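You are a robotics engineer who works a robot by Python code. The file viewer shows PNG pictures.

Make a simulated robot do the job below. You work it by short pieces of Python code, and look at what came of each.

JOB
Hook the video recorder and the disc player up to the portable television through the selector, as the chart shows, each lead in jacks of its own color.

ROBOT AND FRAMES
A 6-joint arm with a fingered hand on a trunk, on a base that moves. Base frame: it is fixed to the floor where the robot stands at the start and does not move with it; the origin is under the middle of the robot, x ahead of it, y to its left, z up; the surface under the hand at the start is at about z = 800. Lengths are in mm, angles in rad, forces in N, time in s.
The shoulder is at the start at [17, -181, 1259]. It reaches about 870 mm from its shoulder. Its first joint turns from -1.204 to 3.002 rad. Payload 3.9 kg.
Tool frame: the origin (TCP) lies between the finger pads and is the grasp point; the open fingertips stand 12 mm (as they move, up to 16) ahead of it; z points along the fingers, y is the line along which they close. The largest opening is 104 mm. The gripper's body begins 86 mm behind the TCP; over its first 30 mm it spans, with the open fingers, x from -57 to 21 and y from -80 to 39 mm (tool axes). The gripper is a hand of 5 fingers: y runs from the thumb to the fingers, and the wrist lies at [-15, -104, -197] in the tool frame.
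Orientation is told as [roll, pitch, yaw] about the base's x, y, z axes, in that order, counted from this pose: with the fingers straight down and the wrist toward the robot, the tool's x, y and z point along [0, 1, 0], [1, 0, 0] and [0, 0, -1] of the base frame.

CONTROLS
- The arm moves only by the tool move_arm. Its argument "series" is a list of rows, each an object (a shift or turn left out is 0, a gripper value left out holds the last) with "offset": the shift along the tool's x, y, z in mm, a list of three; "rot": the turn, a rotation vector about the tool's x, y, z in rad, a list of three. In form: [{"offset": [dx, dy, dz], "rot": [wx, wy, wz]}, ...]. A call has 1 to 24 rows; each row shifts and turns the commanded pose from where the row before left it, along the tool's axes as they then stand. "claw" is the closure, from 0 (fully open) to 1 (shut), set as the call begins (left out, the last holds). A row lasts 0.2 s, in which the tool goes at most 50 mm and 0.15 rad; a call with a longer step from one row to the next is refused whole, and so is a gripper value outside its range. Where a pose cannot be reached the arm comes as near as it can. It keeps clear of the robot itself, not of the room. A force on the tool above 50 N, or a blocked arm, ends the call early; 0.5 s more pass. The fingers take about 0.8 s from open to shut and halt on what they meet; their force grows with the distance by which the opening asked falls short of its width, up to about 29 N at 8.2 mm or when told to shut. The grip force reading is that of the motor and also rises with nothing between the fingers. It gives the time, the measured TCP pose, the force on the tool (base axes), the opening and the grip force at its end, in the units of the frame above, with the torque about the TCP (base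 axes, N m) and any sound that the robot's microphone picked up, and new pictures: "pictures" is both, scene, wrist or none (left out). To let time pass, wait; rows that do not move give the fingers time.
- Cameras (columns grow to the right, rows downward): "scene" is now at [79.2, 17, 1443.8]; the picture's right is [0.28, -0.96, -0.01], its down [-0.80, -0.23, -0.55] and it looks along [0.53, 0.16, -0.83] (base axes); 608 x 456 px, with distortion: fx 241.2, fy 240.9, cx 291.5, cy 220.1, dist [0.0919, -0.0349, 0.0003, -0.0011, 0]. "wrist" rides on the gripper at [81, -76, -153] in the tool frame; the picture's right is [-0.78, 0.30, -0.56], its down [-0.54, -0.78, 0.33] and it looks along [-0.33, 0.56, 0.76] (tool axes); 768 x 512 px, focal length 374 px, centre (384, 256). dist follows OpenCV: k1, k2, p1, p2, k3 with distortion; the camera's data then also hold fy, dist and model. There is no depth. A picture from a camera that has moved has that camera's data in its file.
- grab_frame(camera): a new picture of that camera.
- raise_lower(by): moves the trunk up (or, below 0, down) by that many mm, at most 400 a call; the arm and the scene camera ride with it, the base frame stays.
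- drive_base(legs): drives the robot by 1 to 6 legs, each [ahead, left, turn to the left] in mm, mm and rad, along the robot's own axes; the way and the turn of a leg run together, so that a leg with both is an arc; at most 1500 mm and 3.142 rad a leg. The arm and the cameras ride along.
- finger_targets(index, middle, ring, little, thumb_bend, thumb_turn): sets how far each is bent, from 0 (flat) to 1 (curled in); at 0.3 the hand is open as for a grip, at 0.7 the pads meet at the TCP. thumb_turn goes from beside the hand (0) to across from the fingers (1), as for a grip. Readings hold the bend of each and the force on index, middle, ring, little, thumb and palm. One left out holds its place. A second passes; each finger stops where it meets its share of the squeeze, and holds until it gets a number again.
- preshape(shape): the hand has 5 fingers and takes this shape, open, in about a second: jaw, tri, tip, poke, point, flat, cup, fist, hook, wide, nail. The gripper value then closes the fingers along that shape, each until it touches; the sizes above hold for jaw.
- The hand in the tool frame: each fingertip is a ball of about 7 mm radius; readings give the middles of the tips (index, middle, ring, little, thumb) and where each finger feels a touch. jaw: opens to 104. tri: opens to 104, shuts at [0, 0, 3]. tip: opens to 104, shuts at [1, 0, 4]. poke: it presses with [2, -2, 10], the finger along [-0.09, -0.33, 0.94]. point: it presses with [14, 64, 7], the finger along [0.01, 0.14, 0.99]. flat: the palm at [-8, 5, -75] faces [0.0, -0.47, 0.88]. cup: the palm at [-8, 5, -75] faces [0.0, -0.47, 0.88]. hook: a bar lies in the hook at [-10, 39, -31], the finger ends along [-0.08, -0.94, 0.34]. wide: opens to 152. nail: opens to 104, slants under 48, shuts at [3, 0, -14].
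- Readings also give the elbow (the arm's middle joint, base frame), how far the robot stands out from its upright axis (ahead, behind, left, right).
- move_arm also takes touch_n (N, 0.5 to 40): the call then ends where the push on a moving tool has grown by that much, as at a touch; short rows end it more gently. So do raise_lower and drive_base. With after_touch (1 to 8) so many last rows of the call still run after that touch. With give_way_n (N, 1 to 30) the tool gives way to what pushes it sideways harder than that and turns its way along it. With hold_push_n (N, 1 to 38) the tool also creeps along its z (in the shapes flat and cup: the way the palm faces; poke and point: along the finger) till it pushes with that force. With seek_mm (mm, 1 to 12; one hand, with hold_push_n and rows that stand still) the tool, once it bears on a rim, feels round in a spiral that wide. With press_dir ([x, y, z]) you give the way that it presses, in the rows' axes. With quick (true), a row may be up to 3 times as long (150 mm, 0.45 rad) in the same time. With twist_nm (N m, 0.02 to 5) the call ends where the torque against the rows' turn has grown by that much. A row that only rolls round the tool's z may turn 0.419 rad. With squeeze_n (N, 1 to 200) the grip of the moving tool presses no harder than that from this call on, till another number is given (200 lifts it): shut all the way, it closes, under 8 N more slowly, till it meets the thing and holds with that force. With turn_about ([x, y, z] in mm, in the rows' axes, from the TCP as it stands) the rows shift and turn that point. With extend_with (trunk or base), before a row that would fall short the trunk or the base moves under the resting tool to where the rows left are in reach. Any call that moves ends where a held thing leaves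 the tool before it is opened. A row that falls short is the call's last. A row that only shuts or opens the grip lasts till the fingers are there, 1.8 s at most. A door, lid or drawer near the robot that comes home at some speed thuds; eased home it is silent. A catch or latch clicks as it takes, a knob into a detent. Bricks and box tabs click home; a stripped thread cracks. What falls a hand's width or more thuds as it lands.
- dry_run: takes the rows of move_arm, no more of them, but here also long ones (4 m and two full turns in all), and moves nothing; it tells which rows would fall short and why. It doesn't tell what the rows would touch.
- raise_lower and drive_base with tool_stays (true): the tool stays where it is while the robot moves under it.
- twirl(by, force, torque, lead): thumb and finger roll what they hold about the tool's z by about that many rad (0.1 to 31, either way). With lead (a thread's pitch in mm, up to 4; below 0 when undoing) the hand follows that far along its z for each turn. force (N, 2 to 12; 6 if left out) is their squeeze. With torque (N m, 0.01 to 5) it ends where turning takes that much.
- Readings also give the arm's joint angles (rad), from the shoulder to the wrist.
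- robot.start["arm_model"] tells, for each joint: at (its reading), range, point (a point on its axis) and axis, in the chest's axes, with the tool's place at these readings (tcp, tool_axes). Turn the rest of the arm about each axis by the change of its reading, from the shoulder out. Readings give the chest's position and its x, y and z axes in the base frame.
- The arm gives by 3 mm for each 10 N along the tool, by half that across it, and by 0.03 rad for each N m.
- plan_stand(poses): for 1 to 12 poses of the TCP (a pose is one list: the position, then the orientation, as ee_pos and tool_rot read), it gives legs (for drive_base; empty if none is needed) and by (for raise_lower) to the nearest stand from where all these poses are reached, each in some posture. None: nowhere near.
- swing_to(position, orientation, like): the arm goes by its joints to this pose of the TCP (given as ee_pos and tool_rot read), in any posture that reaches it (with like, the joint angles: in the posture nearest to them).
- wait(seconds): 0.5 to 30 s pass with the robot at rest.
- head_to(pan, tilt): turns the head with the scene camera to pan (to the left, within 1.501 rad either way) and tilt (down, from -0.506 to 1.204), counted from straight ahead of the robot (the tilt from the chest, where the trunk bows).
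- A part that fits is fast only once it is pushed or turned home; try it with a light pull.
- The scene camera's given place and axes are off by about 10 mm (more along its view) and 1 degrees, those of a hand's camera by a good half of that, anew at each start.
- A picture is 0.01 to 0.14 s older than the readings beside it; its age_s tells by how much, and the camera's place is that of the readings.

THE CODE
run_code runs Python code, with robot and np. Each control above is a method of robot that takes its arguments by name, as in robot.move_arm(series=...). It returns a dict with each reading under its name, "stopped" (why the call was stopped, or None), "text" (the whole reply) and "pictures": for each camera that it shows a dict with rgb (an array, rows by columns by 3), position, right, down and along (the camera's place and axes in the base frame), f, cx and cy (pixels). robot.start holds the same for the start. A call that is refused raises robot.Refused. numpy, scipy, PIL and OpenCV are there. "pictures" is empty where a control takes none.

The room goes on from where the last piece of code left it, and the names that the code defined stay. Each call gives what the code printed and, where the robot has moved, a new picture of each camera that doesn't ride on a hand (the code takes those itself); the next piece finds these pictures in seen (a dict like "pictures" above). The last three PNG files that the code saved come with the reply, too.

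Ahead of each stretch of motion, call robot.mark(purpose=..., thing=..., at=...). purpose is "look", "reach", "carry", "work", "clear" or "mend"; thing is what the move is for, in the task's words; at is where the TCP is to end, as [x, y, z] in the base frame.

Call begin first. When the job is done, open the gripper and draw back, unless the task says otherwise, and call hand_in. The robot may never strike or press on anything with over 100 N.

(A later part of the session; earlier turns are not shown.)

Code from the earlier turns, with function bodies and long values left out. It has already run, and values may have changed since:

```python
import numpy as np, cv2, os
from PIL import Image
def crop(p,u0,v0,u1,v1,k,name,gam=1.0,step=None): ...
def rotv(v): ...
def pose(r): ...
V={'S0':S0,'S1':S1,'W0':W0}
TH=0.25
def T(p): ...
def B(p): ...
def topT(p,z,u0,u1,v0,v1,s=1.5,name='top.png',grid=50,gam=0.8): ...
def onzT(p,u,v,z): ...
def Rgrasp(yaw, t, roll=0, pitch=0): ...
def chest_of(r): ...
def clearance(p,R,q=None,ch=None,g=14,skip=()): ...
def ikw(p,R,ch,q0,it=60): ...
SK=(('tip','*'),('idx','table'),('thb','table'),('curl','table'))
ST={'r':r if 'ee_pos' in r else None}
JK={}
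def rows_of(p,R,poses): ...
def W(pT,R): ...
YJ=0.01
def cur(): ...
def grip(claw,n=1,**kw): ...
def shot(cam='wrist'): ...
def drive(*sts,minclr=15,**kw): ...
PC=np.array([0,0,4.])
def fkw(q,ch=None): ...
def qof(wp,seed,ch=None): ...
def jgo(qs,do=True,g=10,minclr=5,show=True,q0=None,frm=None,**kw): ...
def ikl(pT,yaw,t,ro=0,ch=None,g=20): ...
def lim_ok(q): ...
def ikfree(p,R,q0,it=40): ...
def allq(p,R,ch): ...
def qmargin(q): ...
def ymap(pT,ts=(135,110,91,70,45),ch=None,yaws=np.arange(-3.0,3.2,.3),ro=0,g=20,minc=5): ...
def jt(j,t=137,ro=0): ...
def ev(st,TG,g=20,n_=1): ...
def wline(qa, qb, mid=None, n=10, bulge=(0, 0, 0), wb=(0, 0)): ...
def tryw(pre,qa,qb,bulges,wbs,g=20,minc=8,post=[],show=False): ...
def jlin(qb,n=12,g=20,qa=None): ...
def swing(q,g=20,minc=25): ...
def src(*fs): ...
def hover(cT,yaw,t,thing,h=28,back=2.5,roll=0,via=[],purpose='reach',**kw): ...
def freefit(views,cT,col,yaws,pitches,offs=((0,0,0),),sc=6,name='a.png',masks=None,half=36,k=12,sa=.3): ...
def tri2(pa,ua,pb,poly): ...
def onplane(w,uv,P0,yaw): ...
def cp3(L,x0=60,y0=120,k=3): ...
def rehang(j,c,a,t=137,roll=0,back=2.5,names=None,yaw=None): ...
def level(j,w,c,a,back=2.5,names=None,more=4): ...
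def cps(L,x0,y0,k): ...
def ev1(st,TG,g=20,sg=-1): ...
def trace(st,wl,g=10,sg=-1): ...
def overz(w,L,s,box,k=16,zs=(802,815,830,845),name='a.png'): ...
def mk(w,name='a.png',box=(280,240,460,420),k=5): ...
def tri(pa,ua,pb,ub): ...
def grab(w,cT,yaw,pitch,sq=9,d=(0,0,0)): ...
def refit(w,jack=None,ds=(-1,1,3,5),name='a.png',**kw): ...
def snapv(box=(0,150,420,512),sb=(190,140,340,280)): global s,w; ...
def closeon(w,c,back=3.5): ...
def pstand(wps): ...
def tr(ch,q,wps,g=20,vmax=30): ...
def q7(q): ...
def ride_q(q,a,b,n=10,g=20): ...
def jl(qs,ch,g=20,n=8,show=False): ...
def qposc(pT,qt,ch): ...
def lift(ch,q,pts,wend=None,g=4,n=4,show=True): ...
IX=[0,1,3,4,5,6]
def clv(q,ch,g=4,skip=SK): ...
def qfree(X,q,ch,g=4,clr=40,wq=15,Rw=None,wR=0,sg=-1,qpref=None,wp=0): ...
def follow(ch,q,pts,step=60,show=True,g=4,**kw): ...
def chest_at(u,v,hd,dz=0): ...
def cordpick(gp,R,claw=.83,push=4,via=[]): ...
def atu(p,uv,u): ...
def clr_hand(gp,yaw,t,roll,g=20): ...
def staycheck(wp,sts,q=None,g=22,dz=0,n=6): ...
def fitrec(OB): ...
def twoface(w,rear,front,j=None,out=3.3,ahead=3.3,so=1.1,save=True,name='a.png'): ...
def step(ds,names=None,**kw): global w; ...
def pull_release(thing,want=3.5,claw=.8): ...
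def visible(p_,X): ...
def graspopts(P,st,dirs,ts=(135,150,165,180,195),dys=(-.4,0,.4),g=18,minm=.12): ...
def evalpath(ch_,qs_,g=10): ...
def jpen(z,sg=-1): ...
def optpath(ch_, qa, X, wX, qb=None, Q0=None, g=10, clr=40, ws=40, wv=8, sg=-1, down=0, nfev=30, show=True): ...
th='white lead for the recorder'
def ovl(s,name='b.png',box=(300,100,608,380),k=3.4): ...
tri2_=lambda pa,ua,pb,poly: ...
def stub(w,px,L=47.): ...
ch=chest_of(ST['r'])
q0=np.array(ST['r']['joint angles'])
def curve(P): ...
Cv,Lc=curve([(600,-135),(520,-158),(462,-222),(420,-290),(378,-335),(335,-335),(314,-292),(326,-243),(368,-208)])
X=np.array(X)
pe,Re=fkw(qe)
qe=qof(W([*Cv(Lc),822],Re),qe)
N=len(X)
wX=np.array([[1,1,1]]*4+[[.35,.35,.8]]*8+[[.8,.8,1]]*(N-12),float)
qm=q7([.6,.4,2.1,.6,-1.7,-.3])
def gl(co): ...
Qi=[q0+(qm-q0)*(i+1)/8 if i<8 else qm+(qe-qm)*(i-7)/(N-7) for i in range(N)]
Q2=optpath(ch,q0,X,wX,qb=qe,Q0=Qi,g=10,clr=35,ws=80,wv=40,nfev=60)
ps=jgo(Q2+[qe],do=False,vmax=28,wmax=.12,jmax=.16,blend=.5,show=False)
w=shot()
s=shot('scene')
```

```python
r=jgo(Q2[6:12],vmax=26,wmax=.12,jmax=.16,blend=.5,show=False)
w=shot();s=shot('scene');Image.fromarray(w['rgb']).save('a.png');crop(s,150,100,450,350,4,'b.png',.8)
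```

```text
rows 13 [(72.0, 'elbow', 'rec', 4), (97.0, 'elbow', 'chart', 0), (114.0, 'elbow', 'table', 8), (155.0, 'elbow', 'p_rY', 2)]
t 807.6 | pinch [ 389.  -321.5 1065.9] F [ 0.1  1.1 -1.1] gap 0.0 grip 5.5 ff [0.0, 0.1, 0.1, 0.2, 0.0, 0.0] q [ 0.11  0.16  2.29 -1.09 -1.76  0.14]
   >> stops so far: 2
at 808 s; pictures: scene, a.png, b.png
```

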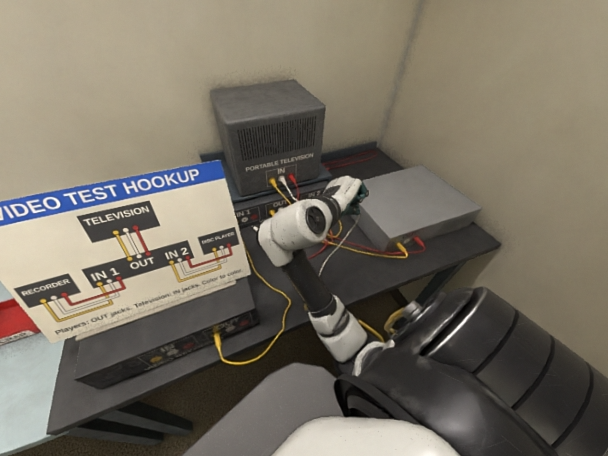

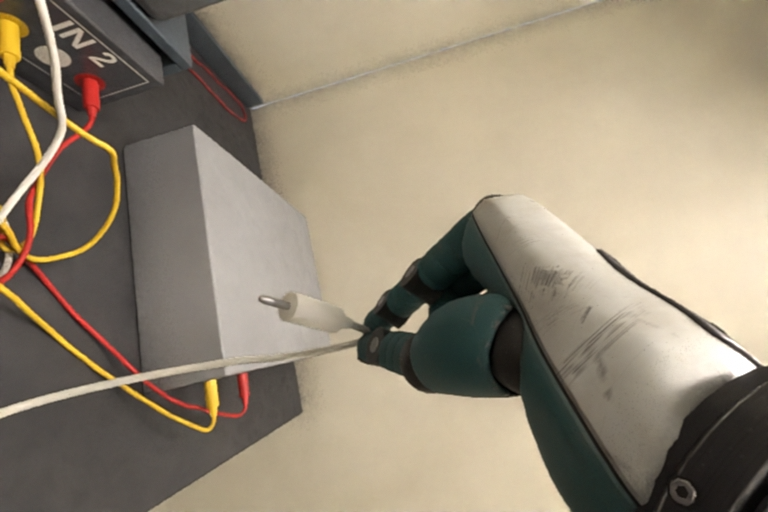

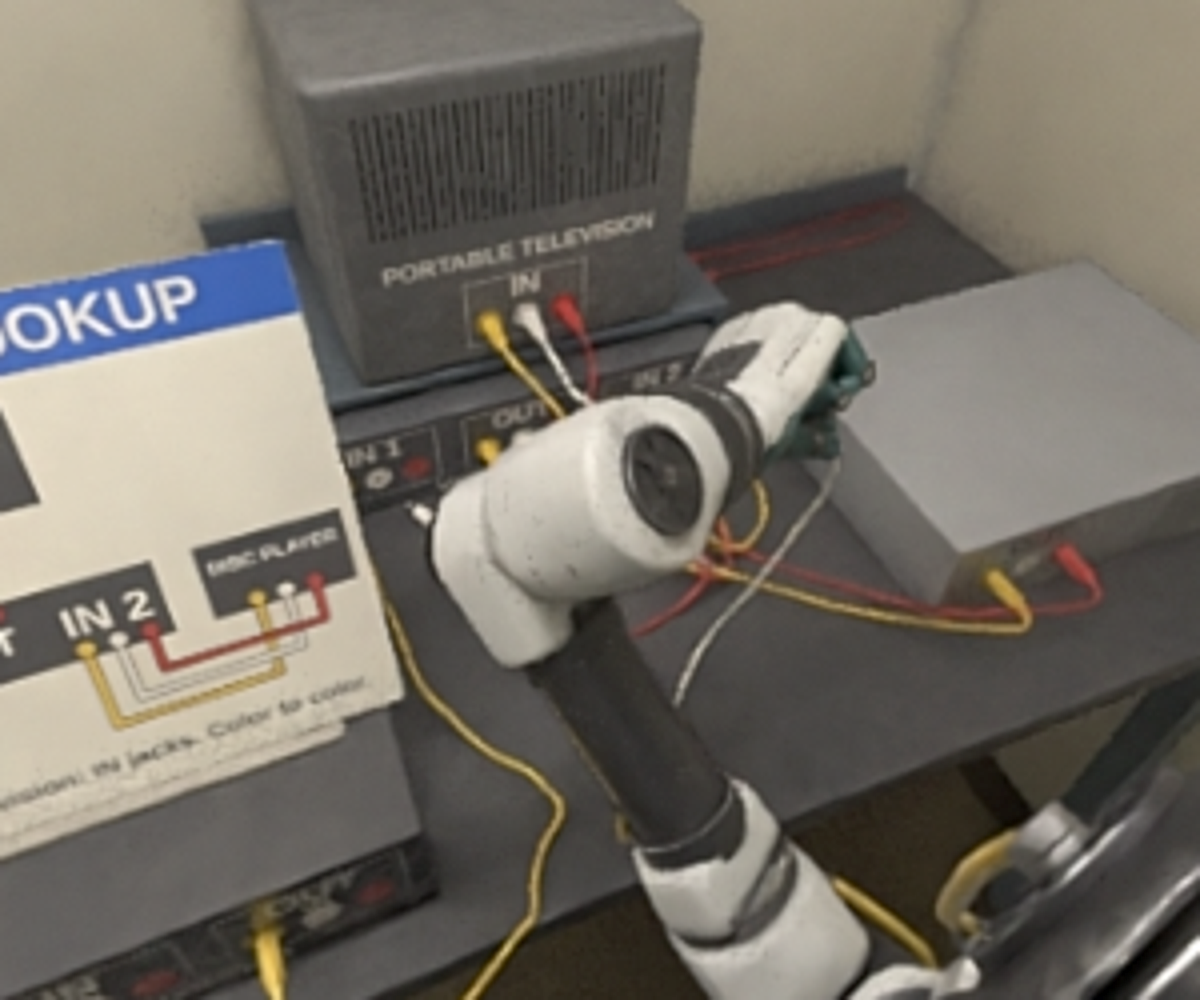

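```python
print(onzT(s,150+418/4,100+512/4,806))
qe2=qof(W([*Cv(Lc),832],Re),qe)
r=jgo(Q2[12:]+[qe2],vmax=24,wmax=.12,jmax=.16,blend=.5,show=False)
w=shot();s=shot('scene');Image.fromarray(w['rgb']).save('a.png');crop(s,200,150,440,380,4.5,'b.png',.8)
```

```text
[ 652.548 -119.024  806.   ]
rows 15 [(73.0, 'palm', 'table', 14), (99.0, 'cam', 'chart', 0), (134.0, 'hub', 'rec', 13), (184.0, 'curl', 'disc', 7)]
t 811.2 | pinch [ 366.7 -209.5  829.3] F [0.6 0.3 0.8] gap 0.0 grip 5.2 ff [0.0, 0.1, 0.1, 0.1, 0.0, 0.0] q [-0.34  0.29  2.29 -0.09 -1.63  1.53]
   >> stops so far: 2
   miss [-1.3 -1.5 -2.7]
at 811 s; pictures: scene, a.png, b.png
```

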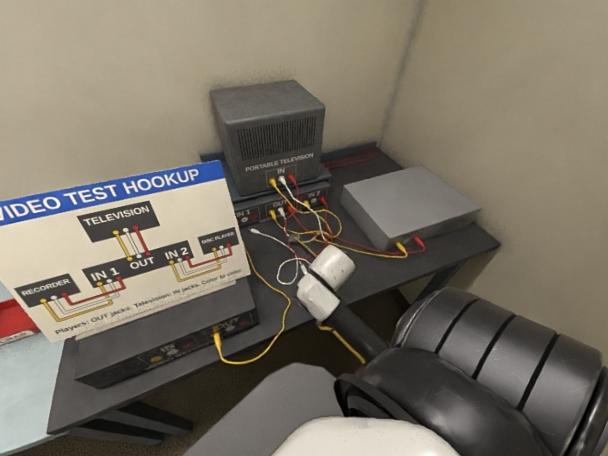

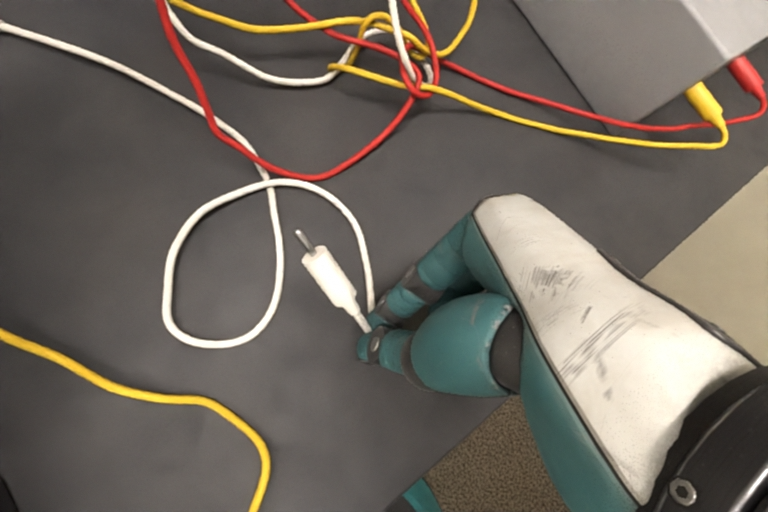

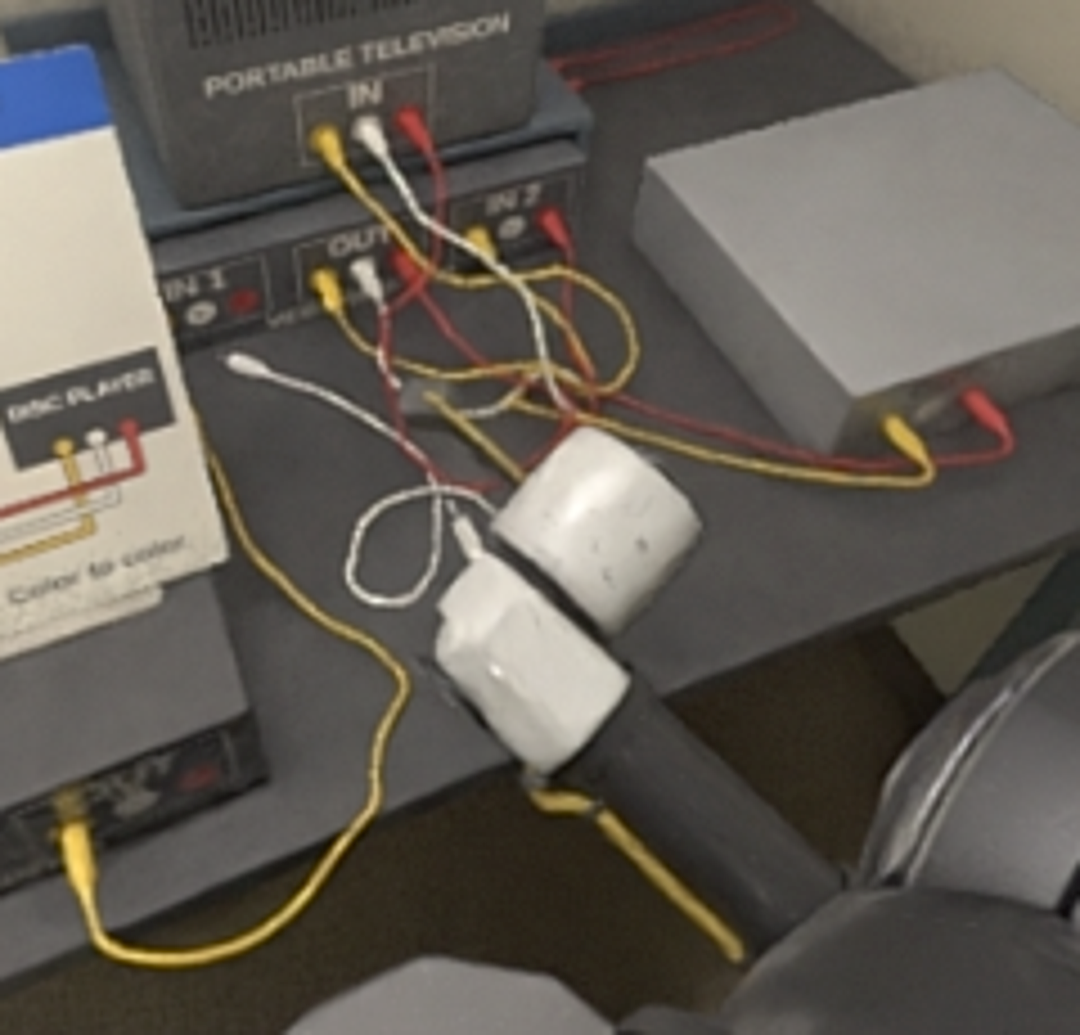

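```python
crop(w,240,160,480,400,4.5,'a.png',.8,step=20)
im=topT(w,802,280,680,-420,-60,2.6,'b.png',gam=.8)
p,R=pose(w['r']);print(T(R[:,0]).round(2),T(R[:,1]).round(2),T(R[:,2]).round(2))
```

```text
[0.84 0.49 0.25] [ 0.54 -0.8  -0.26] [ 0.08  0.35 -0.93]
at 811 s; pictures: a.png, b.png
```

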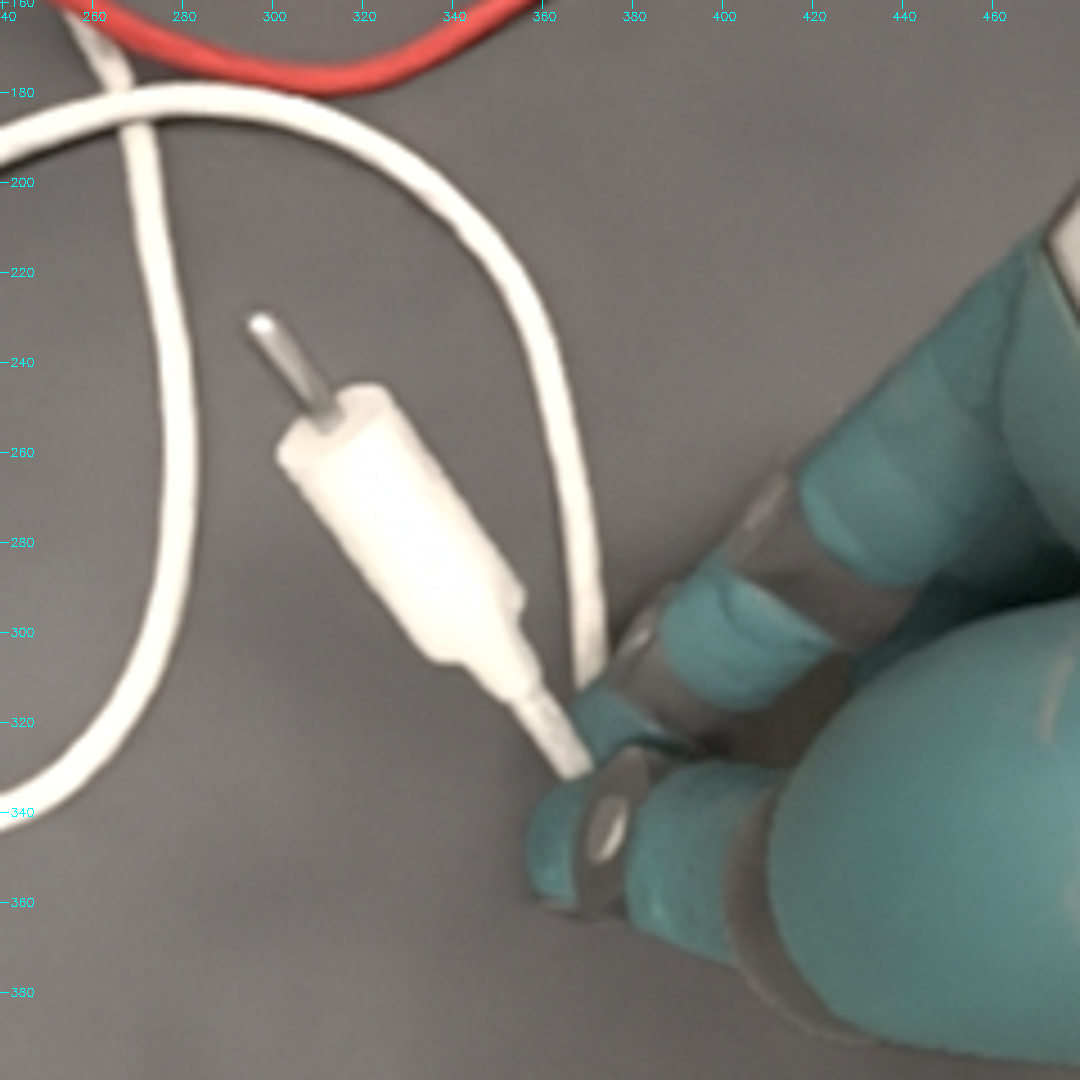

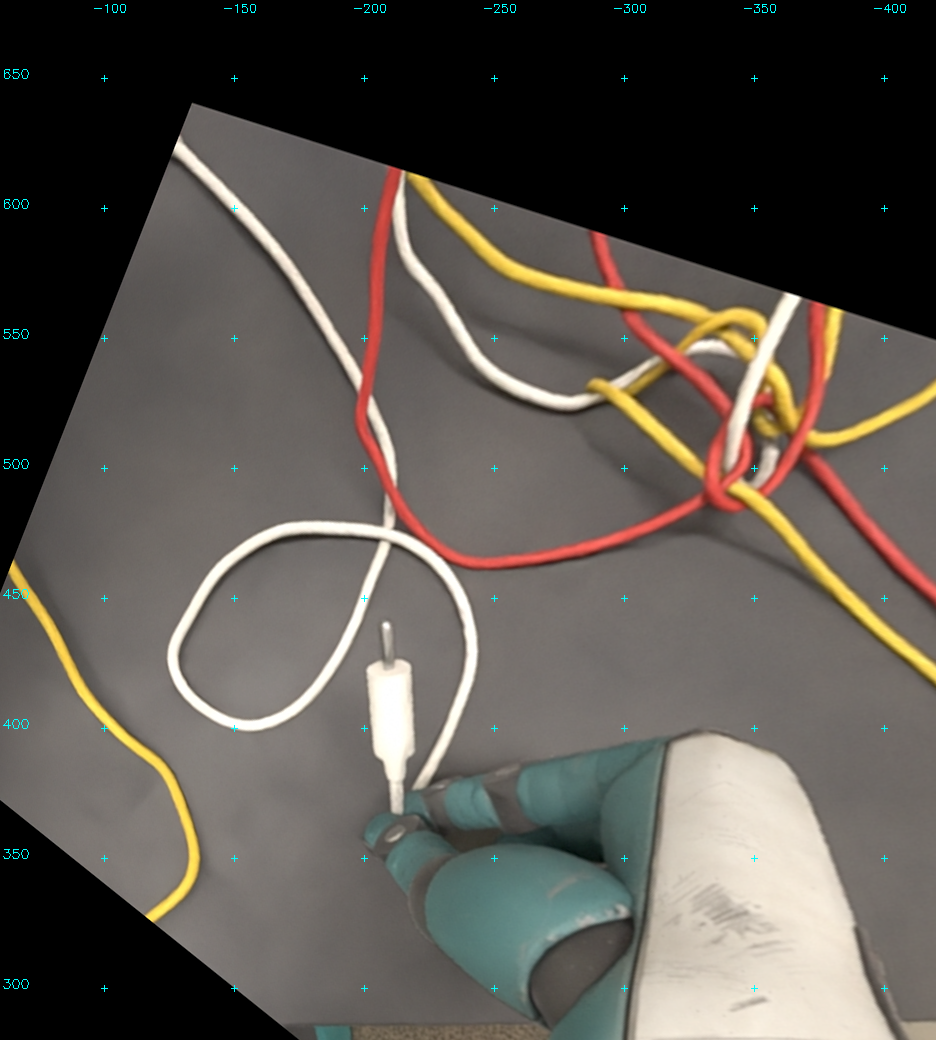

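```python
ST['est']=pose(ST['r']);p1,R1=cur()
stR=(-235,125,.35)
staycheck((p1,R1),[stR],g=10)
chR=chest_at(*stR);q=np.array(ST['r']['joint angles'])
UL=[(410,-235,880),(455,-205,940),(455,-160,990),(400,-155,1040),(340,-200,1060),(292,-232,1020),(275,-205,975),(295,-165,935),(360,-150,885),(430,-150,845),(468,-150,822)]
for P_ in UL:
    wp=W(P_,R1);q,e=ikw(*wp,chR,q,it=150);print(P_,round(e,1),q[IX].round(2),round(qmargin(q),2),clearance(*wp,q,chR,10,SK)[0])
print('pick');
for yw in(-.3,0,.3,.6):
    wp=W((500,-148,807),Rgrasp(yw,133));print(yw,[(q_[IX].round(2),clearance(*wp,q_,chR,18,SK)[:2]) for q_ in allq(*wp,chR)])
print('insert')
wp=W(JK['rW']-[30,0,0],Rgrasp(YJ,136));print([(q_[IX].round(2),clearance(*wp,q_,chR,14,SK)[:2]) for q_ in allq(*wp,chR)])
```

```text
[-18.48   0.8    0.3 ] 0.0 [-0.36  0.3   2.3  -0.08 -1.61  1.54] 0.22 (71.0, 'palm', 'table')
[-61.78  25.64   0.31] 0.0 [-0.31  0.51  2.2   0.1  -1.57  1.66] 0.31 (71.0, 'palm', 'table')
[-105.09   50.48    0.32] 0.0 [-0.24  0.65  2.08  0.23 -1.5   1.7 ] 0.43 (71.0, 'palm', 'table')
[-148.39   75.32    0.33] 0.0 [-0.15  0.72  1.94  0.33 -1.44  1.67] 0.57 (71.0, 'palm', 'table')
[-191.7   100.16    0.34] 0.0 [-0.03  0.75  1.76  0.38 -1.39  1.58] 0.62 (71.0, 'palm', 'table')
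[-235.    125.      0.35] 0.0 [ 0.11  0.74  1.56  0.41 -1.34  1.46] 0.67 (71.0, 'palm', 'table')
(410, -235, 880) 0.0 [ 0.32  0.78  1.42  0.46 -1.41  1.33] 0.6 (114.0, 'cam', 'chart')
(455, -205, 940) 0.0 [ 0.6   0.66  1.29  0.32 -1.55  1.22] 0.46 (79.0, 'cam', 'chart')
(455, -160, 990) 0.0 [ 0.69  0.59  1.38  0.23 -1.72  1.23] 0.29 (52.0, 'cam', 'chart')
(400, -155, 1040) 0.0 [ 0.58  0.71  1.72  0.4  -1.93  1.37] 0.07 (111.0, 'cam', 'chart')
(340, -200, 1060) 19.9 [ 0.29  1.14  2.    0.9  -1.83  1.73] 0.17 (186.0, 'cam', 'chart')
(292, -232, 1020) 116.9 [ 0.16  1.16  2.18  1.05 -1.87  1.89] 0.14 (226.0, 'cam', 'chart')
(275, -205, 975) 109.8 [ 0.01  1.08  2.24  0.94 -1.82  1.91] 0.19 (188.0, 'thb', 'rec')
(295, -165, 935) 8.7 [-0.43  1.52  2.14  0.81 -1.2   2.22] 0.37 (130.0, 'thb', 'rec')
(360, -150, 885) 0.0 [-0.94  2.15  1.85  0.83 -0.57  2.72] 0.21 (86.0, 'cam', 'chart')
(430, -150, 845) 54.0 [-1.15  2.41  1.49  1.05 -0.27  2.75] 0.0 (23.0, 'cam', 'chart')
(468, -150, 822) 146.2 [-1.15  2.51  1.31  1.37 -0.19  2.53] 0.0 (25.0, 'cam', 'chart')
pick
-0.3 [(array([ 0.4 ,  0.6 ,  1.12,  1.1 , -0.68, -1.72]), [(30.0, 'cam', 'table'), (46.0, 'idx', 'rec')]), (array([ 0.46,  0.62,  0.65, -1.49,  0.64,  0.73]), [(30.0, 'cam', 'table'), (46.0, 'idx', 'rec')])]
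0 [(array([ 0.61,  0.65,  0.78,  1.46, -0.97, -2.3 ]), [(30.0, 'cam', 'table'), (60.0, 'curl', 'rec')]), (array([ 0.79,  0.63,  0.08, -1.42,  1.  ,  0.18]), [(30.0, 'cam', 'table'), (60.0, 'curl', 'rec')])]
0.3 []
0.6 []
insert
[(array([-0.15,  0.44,  2.07,  0.73, -0.92, -1.35]), [(1.0, 'idx', 'p_rY'), (28.0, 'curl', 'rec')]), (array([-0.13,  0.69,  1.72, -1.93,  0.68,  1.47]), [(1.0, 'idx', 'p_rY'), (28.0, 'curl', 'rec')])]
at 811 s; pictures: none, as the robot has not moved
```

```python
for st_ in [(-235,125,.35),(-190,100,.33),(-200,60,.3)]:
    c_=chest_at(*st_);print(st_)
    for yw in(-.4,0,.3,.6):
        wp=W((400,-178,807),Rgrasp(yw,133));print('  pick',yw,[q_[IX].round(2) for q_ in allq(*wp,c_) if q_[5]<0])
    for P_ in([265,-60,860],JK['rW']-[30,0,0]):
        wp=W(P_,Rgrasp(YJ,136,12));print('  ins',[(q_[IX].round(2),clearance(*wp,q_,c_,14,SK)[:1]) for q_ in allq(*wp,c_) if q_[5]<0])
qa=qof((p1,R1),[.11,.74,1.56,.41,-1.34,1.46],chR)
UL=np.array([(410,-235,880),(450,-210,935),(450,-170,985),(395,-170,1030),(325,-210,1045),(255,-245,1020),(210,-235,960),(218,-198,900),(290,-178,852)],float)
qb=qof(W((365,-176,822),R1),qa,chR)
Q3=optpath(chR,qa,UL,[1,1,1],qb=qb,g=10,clr=40,ws=60,wv=40,nfev=60);print(qa.round(2),qb.round(2))
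```

```text
(-235, 125, 0.35)
  pick -0.4 [array([-0.09,  0.74,  1.58,  0.82, -0.47, -1.15])]
  pick 0 [array([ 0.02,  0.91,  1.38,  1.73, -0.72, -2.09])]
  pick 0.3 [array([ 0.27,  0.87,  1.04,  1.83, -1.16, -2.48])]
  pick 0.6 []
  ins [(array([-0.63,  1.25,  2.09,  1.5 , -0.04, -1.4 ]), [(64.0, 'curl', 'rec')]), (array([-0.55,  1.37,  1.98,  2.67, -0.11, -2.43]), [(64.0, 'curl', 'rec')]), (array([-0.62,  1.31,  2.09,  1.81, -0.01, -1.65]), [(64.0, 'curl', 'rec')])]
  ins [(array([-0.22,  0.58,  2.02,  1.05, -0.67, -1.39]), [(5.0, 'idx', 'p_rY')])]
(-190, 100, 0.33)
  pick -0.4 [array([-0.21,  0.69,  1.74,  0.61, -0.48, -0.97])]
  pick 0 [array([-0.16,  0.94,  1.62,  1.64, -0.57, -1.92])]
  pick 0.3 [array([ 0.03,  0.93,  1.36,  1.9 , -0.98, -2.37])]
  pick 0.6 [array([ 0.32,  0.83,  1.03,  1.8 , -1.44, -2.65])]
  ins [(array([-0.67,  1.02,  2.2 ,  0.93, -0.16, -1.05]), [(64.0, 'curl', 'rec')]), (array([-0.61,  1.38,  2.1 ,  2.83, -0.  , -2.62]), [(64.0, 'curl', 'rec')])]
  ins [(array([-0.29,  0.43,  2.14,  0.9 , -0.75, -1.38]), [(5.0, 'idx', 'p_rY')])]
(-200, 60, 0.3)
  pick -0.4 [array([-0.07,  0.51,  1.74,  0.54, -0.62, -1.09])]
  pick 0 [array([-0.03,  0.75,  1.64,  1.35, -0.71, -1.8 ])]
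  pick 0.3 [array([ 0.12,  0.78,  1.41,  1.67, -1.02, -2.24])]
  pick 0.6 [array([ 0.37,  0.73,  1.09,  1.67, -1.43, -2.56])]
  ins [(array([-0.42,  0.69,  2.22,  0.99, -0.57, -1.28]), [(64.0, 'curl', 'rec')])]
  ins [(array([-0.16,  0.19,  2.1 ,  0.79, -0.93, -1.48]), [(5.0, 'idx', 'p_rY')])]
    [ 411. -234.  880.] [ 0.19  0.75  1.53  0.25 -1.28  1.44] z [ 0.2  0.2 -0.9] (102.0, 'cam', 'chart')
    [ 447. -209.  936.] [ 0.26  0.71  1.58  0.12 -1.24  1.42] z [ 0.4  0.2 -0.9] (91.0, 'cam', 'chart')
    [ 445. -171.  987.] [ 0.26  0.66  1.74 -0.02 -1.28  1.39] z [ 0.5  0.1 -0.9] (100.0, 'thb', 'chart')
    [ 396. -172. 1030.] [ 0.15  0.68  1.98 -0.18 -1.43  1.33] z [ 0.5 -0.  -0.9] (126.0, 'thb', 'chart')
    [ 326. -210. 1044.] [-0.02  0.77  2.15 -0.34 -1.63  1.27] z [ 0.4 -0.3 -0.9] (197.0, 'thb', 'chart')
    [ 258. -242. 1018.] [-0.21  0.82  2.23 -0.42 -1.8   1.23] z [ 0.2 -0.5 -0.8] (201.0, 'cam', 'rec')
    [ 214. -234.  958.] [-0.32  0.76  2.26 -0.35 -1.82  1.23] z [ 0.1 -0.4 -0.9] (179.0, 'cam', 'rec')
    [ 222. -200.  898.] [-0.26  0.67  2.18 -0.16 -1.75  1.28] z [ 0.  -0.2 -1. ] (154.0, 'cam', 'rec')
    [ 289. -178.  852.] [-0.07  0.64  1.92  0.07 -1.58  1.36] z [ 0.   0.1 -1. ] (113.0, 'palm', 'table')
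[ 0.11  0.74  0.    1.56  0.41 -1.34  1.46] [ 0.14  0.64  0.    1.58  0.31 -1.39  1.46]
at 811 s; pictures: none, as the robot has not moved
```

```python
stR=(-215,75,.31)
robot.mark(purpose='carry',thing=th,at=cur()[0].tolist())
r=drive(stR,tool_stays=True);ST['est']=pose(r)
chR=chest_of(r);p1,R1=cur();qa=qof((p1,R1),r['joint angles'])
qb=qof(W((365,-176,822),R1),qa,chR)
Q3=optpath(chR,qa,UL,[1,1,1],qb=qb,g=10,clr=40,ws=60,wv=40,nfev=60);print(qa.round(2),qb.round(2))
ps=jgo(Q3+[qb],do=False,vmax=28,wmax=.12,jmax=.16,blend=.5,show=False)
w=shot();Image.fromarray(w['rgb']).save('a.png')
```

```text
t 816.1 | pinch [ 369.7 -208.1  829.5] F [-0.9  0.1  0. ] gap 0.0 grip 5.1 ff [0.0, 0.0, 0.0, 0.0, 0.0, 0.0] q [ 0.18  0.55  1.65  0.22 -1.47  1.42]
   >> stops so far: 2
   base [-217.   73.] 0.314
    [ 411. -234.  879.] [ 0.23  0.58  1.63  0.1  -1.4   1.42] z [ 0.2  0.2 -0.9] (104.0, 'cam', 'chart')
    [ 447. -209.  936.] [ 0.3   0.53  1.67 -0.01 -1.34  1.42] z [ 0.4  0.2 -0.9] (97.0, 'cam', 'chart')
    [ 445. -171.  987.] [ 0.3   0.46  1.81 -0.13 -1.34  1.4 ] z [ 0.5  0.2 -0.8] (101.0, 'thb', 'chart')
    [ 396. -172. 1030.] [ 0.21  0.45  2.05 -0.28 -1.46  1.37] z [ 0.6  0.1 -0.8] (127.0, 'thb', 'chart')
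    [ 326. -210. 1044.] [ 0.05  0.51  2.24 -0.44 -1.62  1.32] z [ 0.5 -0.1 -0.8] (199.0, 'thb', 'chart')
    [ 257. -242. 1019.] [-0.13  0.54  2.34 -0.54 -1.76  1.29] z [ 0.4 -0.3 -0.9] (233.0, 'thb', 'rec')
    [ 213. -234.  959.] [-0.23  0.48  2.35 -0.48 -1.81  1.28] z [ 0.2 -0.2 -1. ] (219.0, 'cam', 'rec')
    [ 222. -200.  898.] [-0.19  0.41  2.25 -0.3  -1.77  1.31] z [ 0.1 -0.  -1. ] (172.0, 'palm', 'table')
    [ 289. -178.  852.] [-0.02  0.41  1.98 -0.09 -1.64  1.36] z [ 0.1  0.2 -1. ] (108.0, 'palm', 'table')
[ 0.17  0.56  0.    1.64  0.23 -1.46  1.43] [ 0.18  0.45  0.    1.65  0.13 -1.49  1.42]
rows 28 [(63.0, 'palm', 'table', 27), (75.0, 'cam', 'chart', 27), (110.0, 'hub', 'rec', 27), (214.0, 'idx', 'p_tvY', 7)]
every row is in reach
at 816 s; pictures: scene, a.png
```

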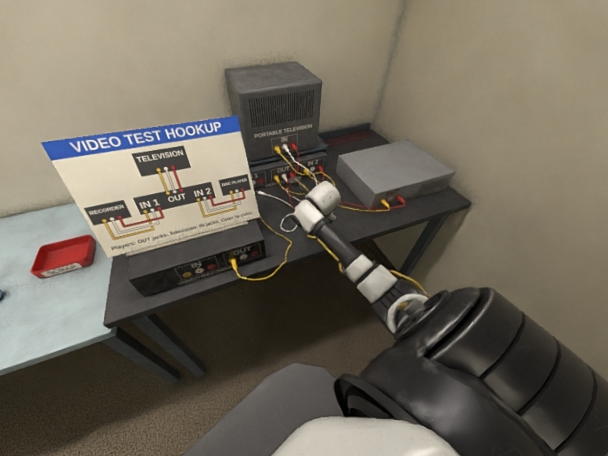

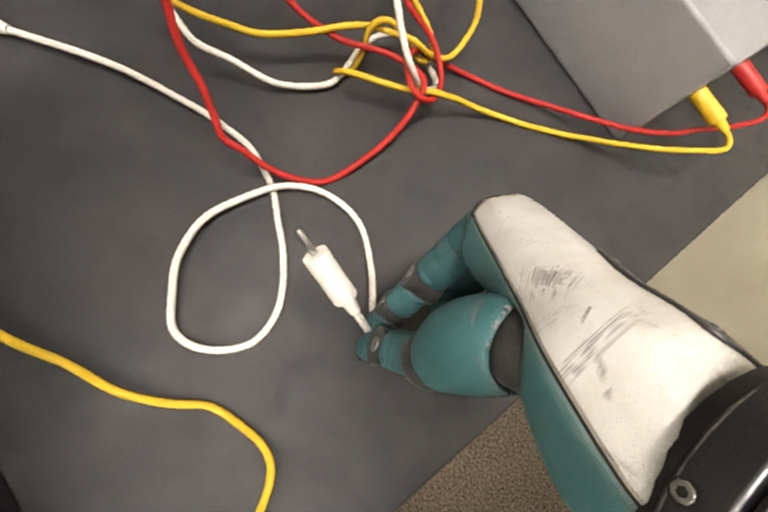

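```python
robot.mark(purpose='mend',thing=th+', undo the coil',at=fkw(qb,chR)[0].tolist())
r=jgo(Q3[:7],vmax=28,wmax=.12,jmax=.16,blend=.5,show=False)
w=shot();s=shot('scene');Image.fromarray(w['rgb']).save('a.png');crop(s,220,130,420,310,5,'b.png',.8)
```

```text
rows 19 [(81.0, 'palm', 'table', 0), (98.0, 'cam', 'chart', 4), (128.0, 'hub', 'rec', 0), (219.0, 'idx', 'p_tvY', 7)]
t 821.0 | pinch [ 212.8 -235.5  961.1] F [-0.4  0.9 -0.1] gap 0.0 grip 5.7 ff [0.0, 0.0, 0.0, 0.1, 0.1, 0.0] q [-0.22  0.46  2.36 -0.49 -1.82  1.25]
   >> stops so far: 2
at 821 s; pictures: scene, a.png, b.png
```

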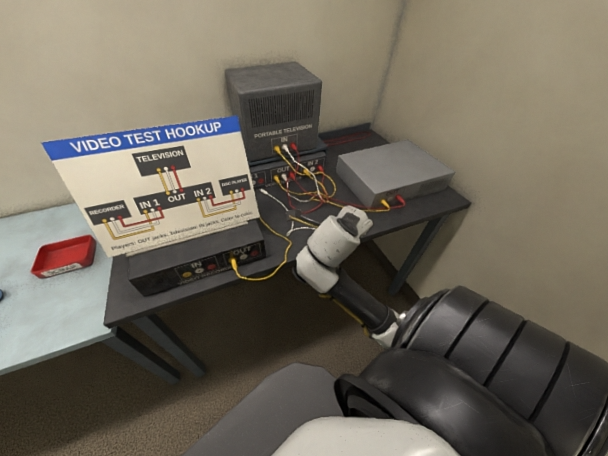

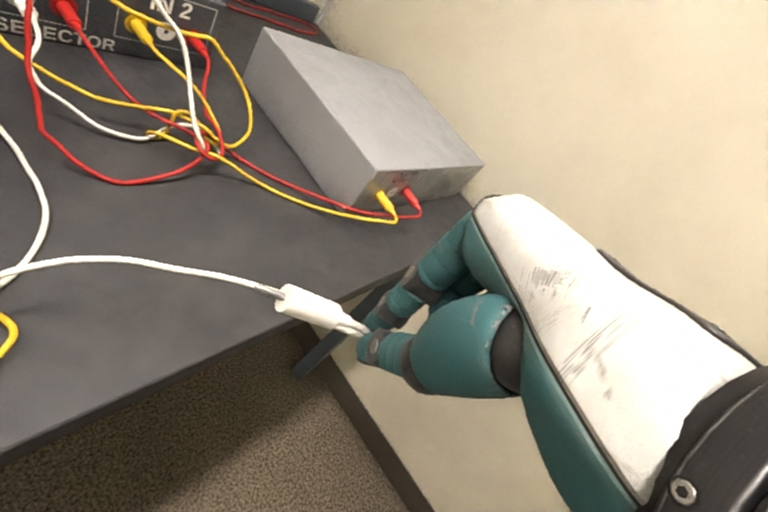

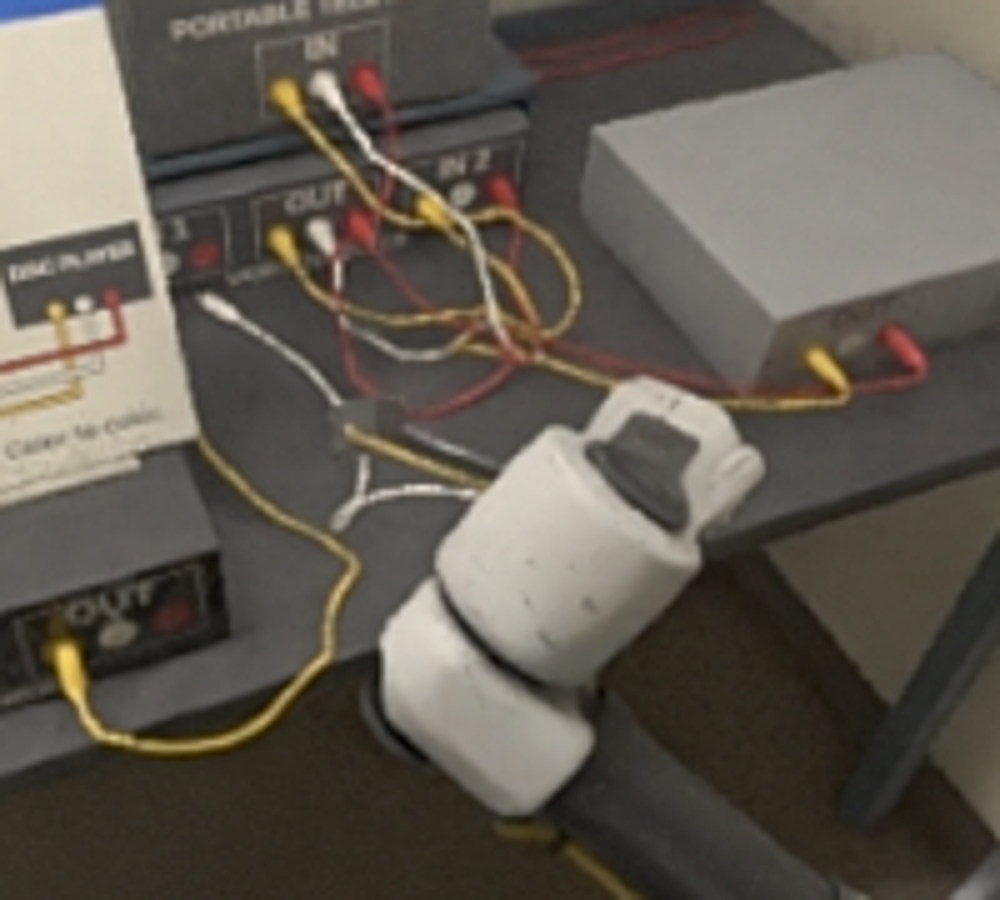

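```python
names=[n for n in sorted([k for k in V if k[0]=='W'],key=lambda n:int(n[1:]))][-16:]
ims=[]
for n in names:
    a=crop(V[n],230,220,450,400,1.7,None,.8);p,R=pose(V[n]['r']);cv2.putText(a,n+' t%.0f z%.0f'%(V[n]['r']['t'],p[2]),(4,14),0,.5,(255,0,0),1);cv2.putText(a,'g '+str((R.T@[0,0,-1.]).round(1)),(4,32),0,.5,(255,0,0),1);ims.append(a)
Image.fromarray(np.vstack([np.hstack(ims[i:i+4]) for i in range(0,16,4)])).save('a.png')
crop(w,250,260,420,380,6.5,'b.png',.8,step=20)
```

```text
at 821 s; pictures: a.png, b.png
```

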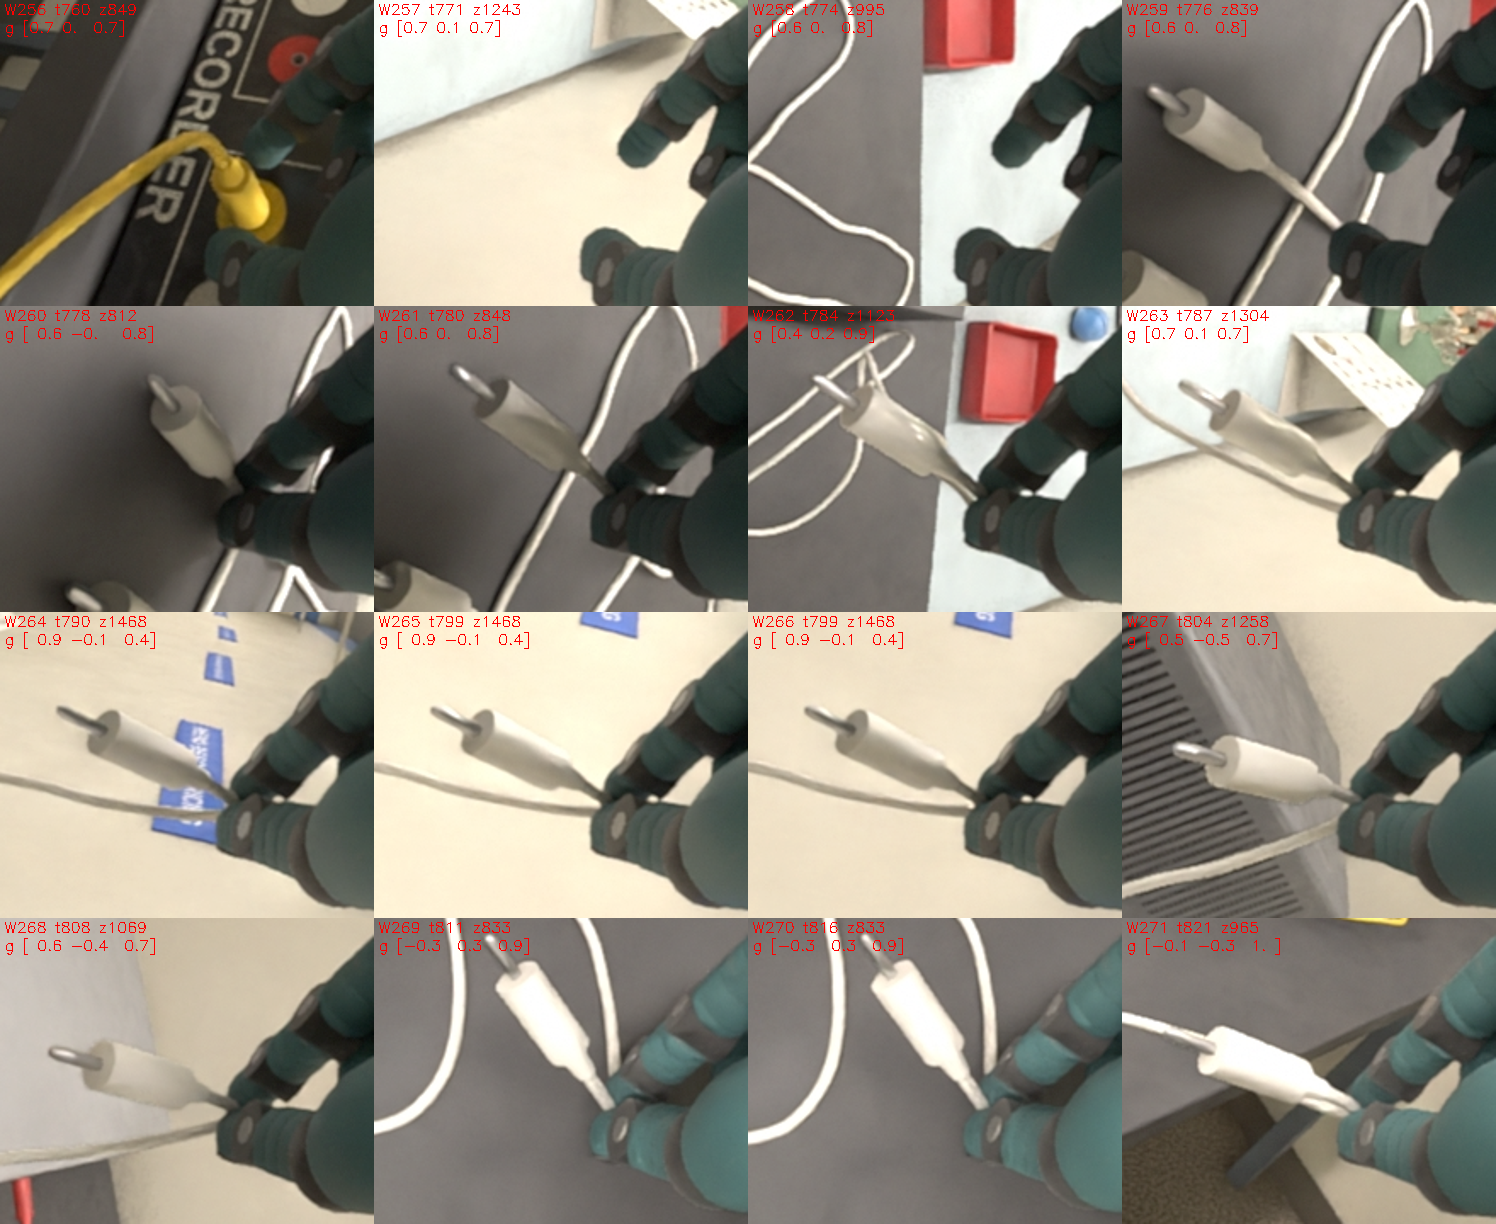

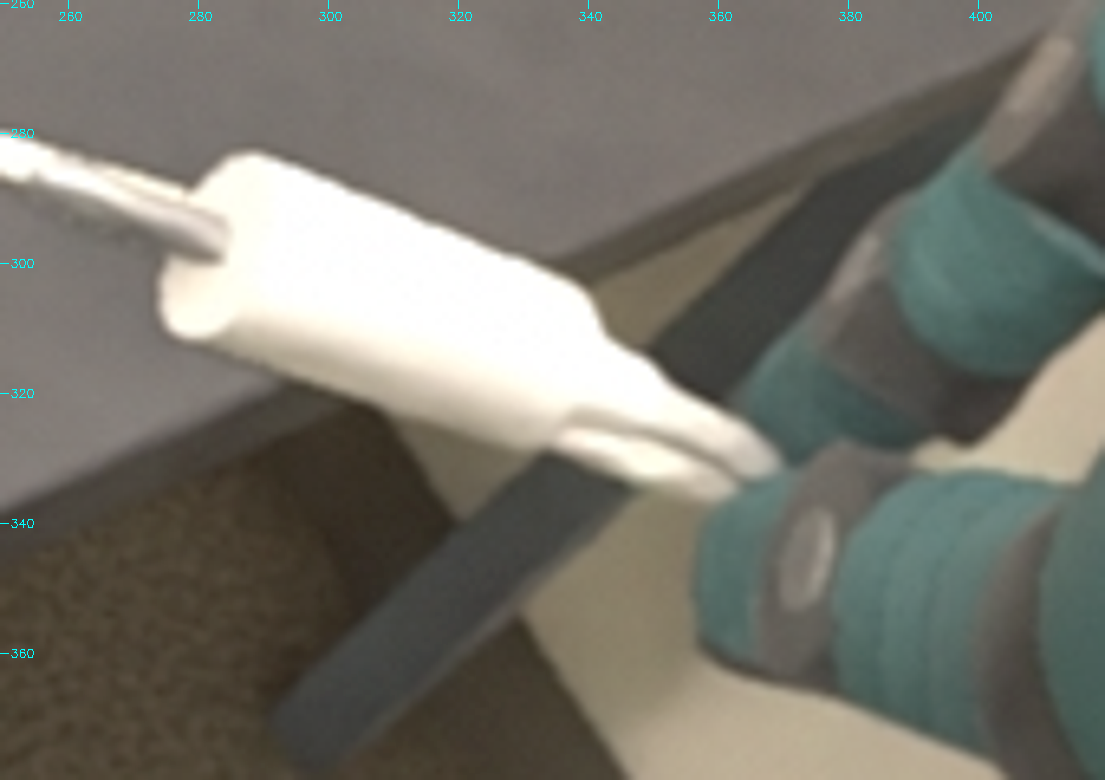

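```python
def Rdown(az,up=0.,roll=0.):
    x=np.array([np.cos(az+TH),np.sin(az+TH),0]);z=np.array([0,0,-1.]);R=np.stack([x,np.cross(z,x),z],1)
    return rotv(x*roll)@rotv(np.cross(x,[0,0,1.])*up)@R
ST['est']=pose(ST['r']);qa=qof(cur(),ST['r']['joint angles'])
R2=Rdown(.2,.15);qb=qof(W((362,-243,816),R2),qa,chR)
UL=np.array([(203,-255,915),(212,-270,870),(255,-272,842),(315,-258,828)],float)
Q4=optpath(chR,qa,UL,[1,1,1],qb=qb,g=10,clr=15,ws=60,wv=40,nfev=60);print(qb.round(2))
robot.mark(purpose='carry',thing=th,at=fkw(qb,chR)[0].tolist())
r=jgo(Q4+[qb],vmax=24,wmax=.12,jmax=.16,blend=.5,show=False)
w=shot();Image.fromarray(w['rgb']).save('a.png');im=topT(w,802,250,680,-420,-60,2.4,'b.png',gam=.8)
```

```text
[ 205. -255.  914.] [-0.25  0.47  2.22 -0.48 -1.81  1.34] z [ 0.1 -0.2 -1. ] (173.0, 'cam', 'rec')
    [ 213. -270.  870.] [-0.2   0.44  2.04 -0.46 -1.79  1.4 ] z [ 0.  -0.2 -1. ] (130.0, 'cam', 'rec')
    [ 255. -272.  842.] [-0.07  0.42  1.84 -0.42 -1.73  1.48] z [ 0.  -0.2 -1. ] (108.0, 'cam', 'rec')
    [ 314. -258.  828.] [ 0.1   0.39  1.65 -0.36 -1.65  1.56] z [ 0.1 -0.1 -1. ] (89.0, 'hub', 'rec')
[ 0.26  0.37  0.    1.45 -0.3  -1.59  1.64]
rows 13 [(56.0, 'hub', 'rec', 12), (73.0, 'palm', 'table', 12), (78.0, 'cam', 'chart', 12)]
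t 824.5 | pinch [ 360.9 -245.7  813.7] F [-1.  -0.5 -0.5] gap 0.0 grip 5.2 ff [0.1, 0.0, 0.0, 0.1, 0.0, 0.0] q [ 0.27  0.36  1.45 -0.3  -1.6   1.64]
   >> stops so far: 2
   miss [-0.1 -1.9 -2.8]
at 825 s; pictures: scene, a.png, b.png
```

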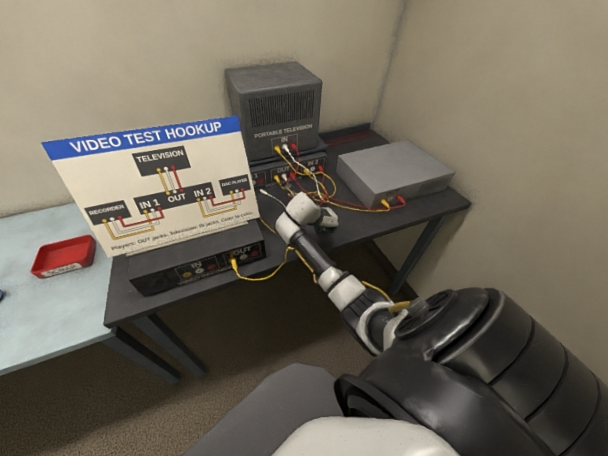

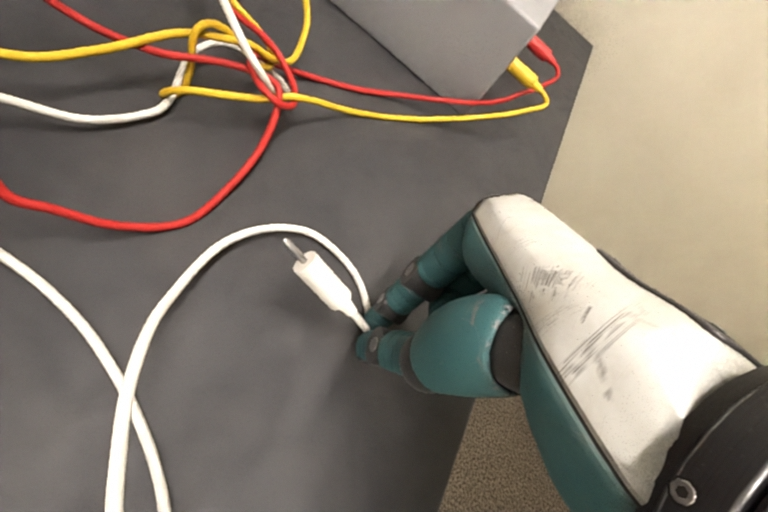

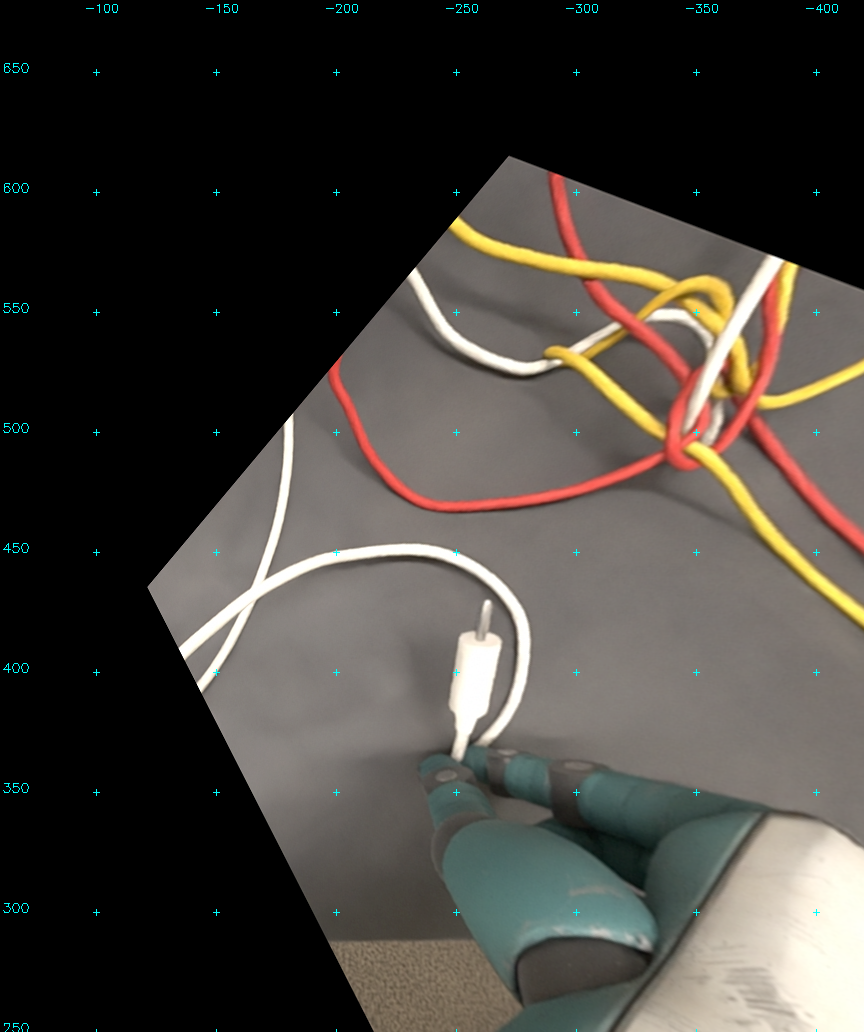

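```python
ST['est']=pose(ST['r'])
robot.mark(purpose='clear',thing=th,at=(cur()[0]+[0,0,60]).tolist())
r=grip(.55,n=3)
w=shot();Image.fromarray(w['rgb']).save('a.png');im=topT(w,804,250,680,-420,-60,2.4,'b.png',gam=.8)
```

```text
t 826.5 | pinch [ 360.9 -245.8  813.7] F [-0.3  0.1  0.1] gap 46.4 grip 0.0 ff [0.0, 0.0, 0.0, 0.0, 0.1, 0.0] q [ 0.27  0.36  1.45 -0.3  -1.6   1.64]
   >> stops so far: 2
at 827 s; pictures: scene, a.png, b.png
```

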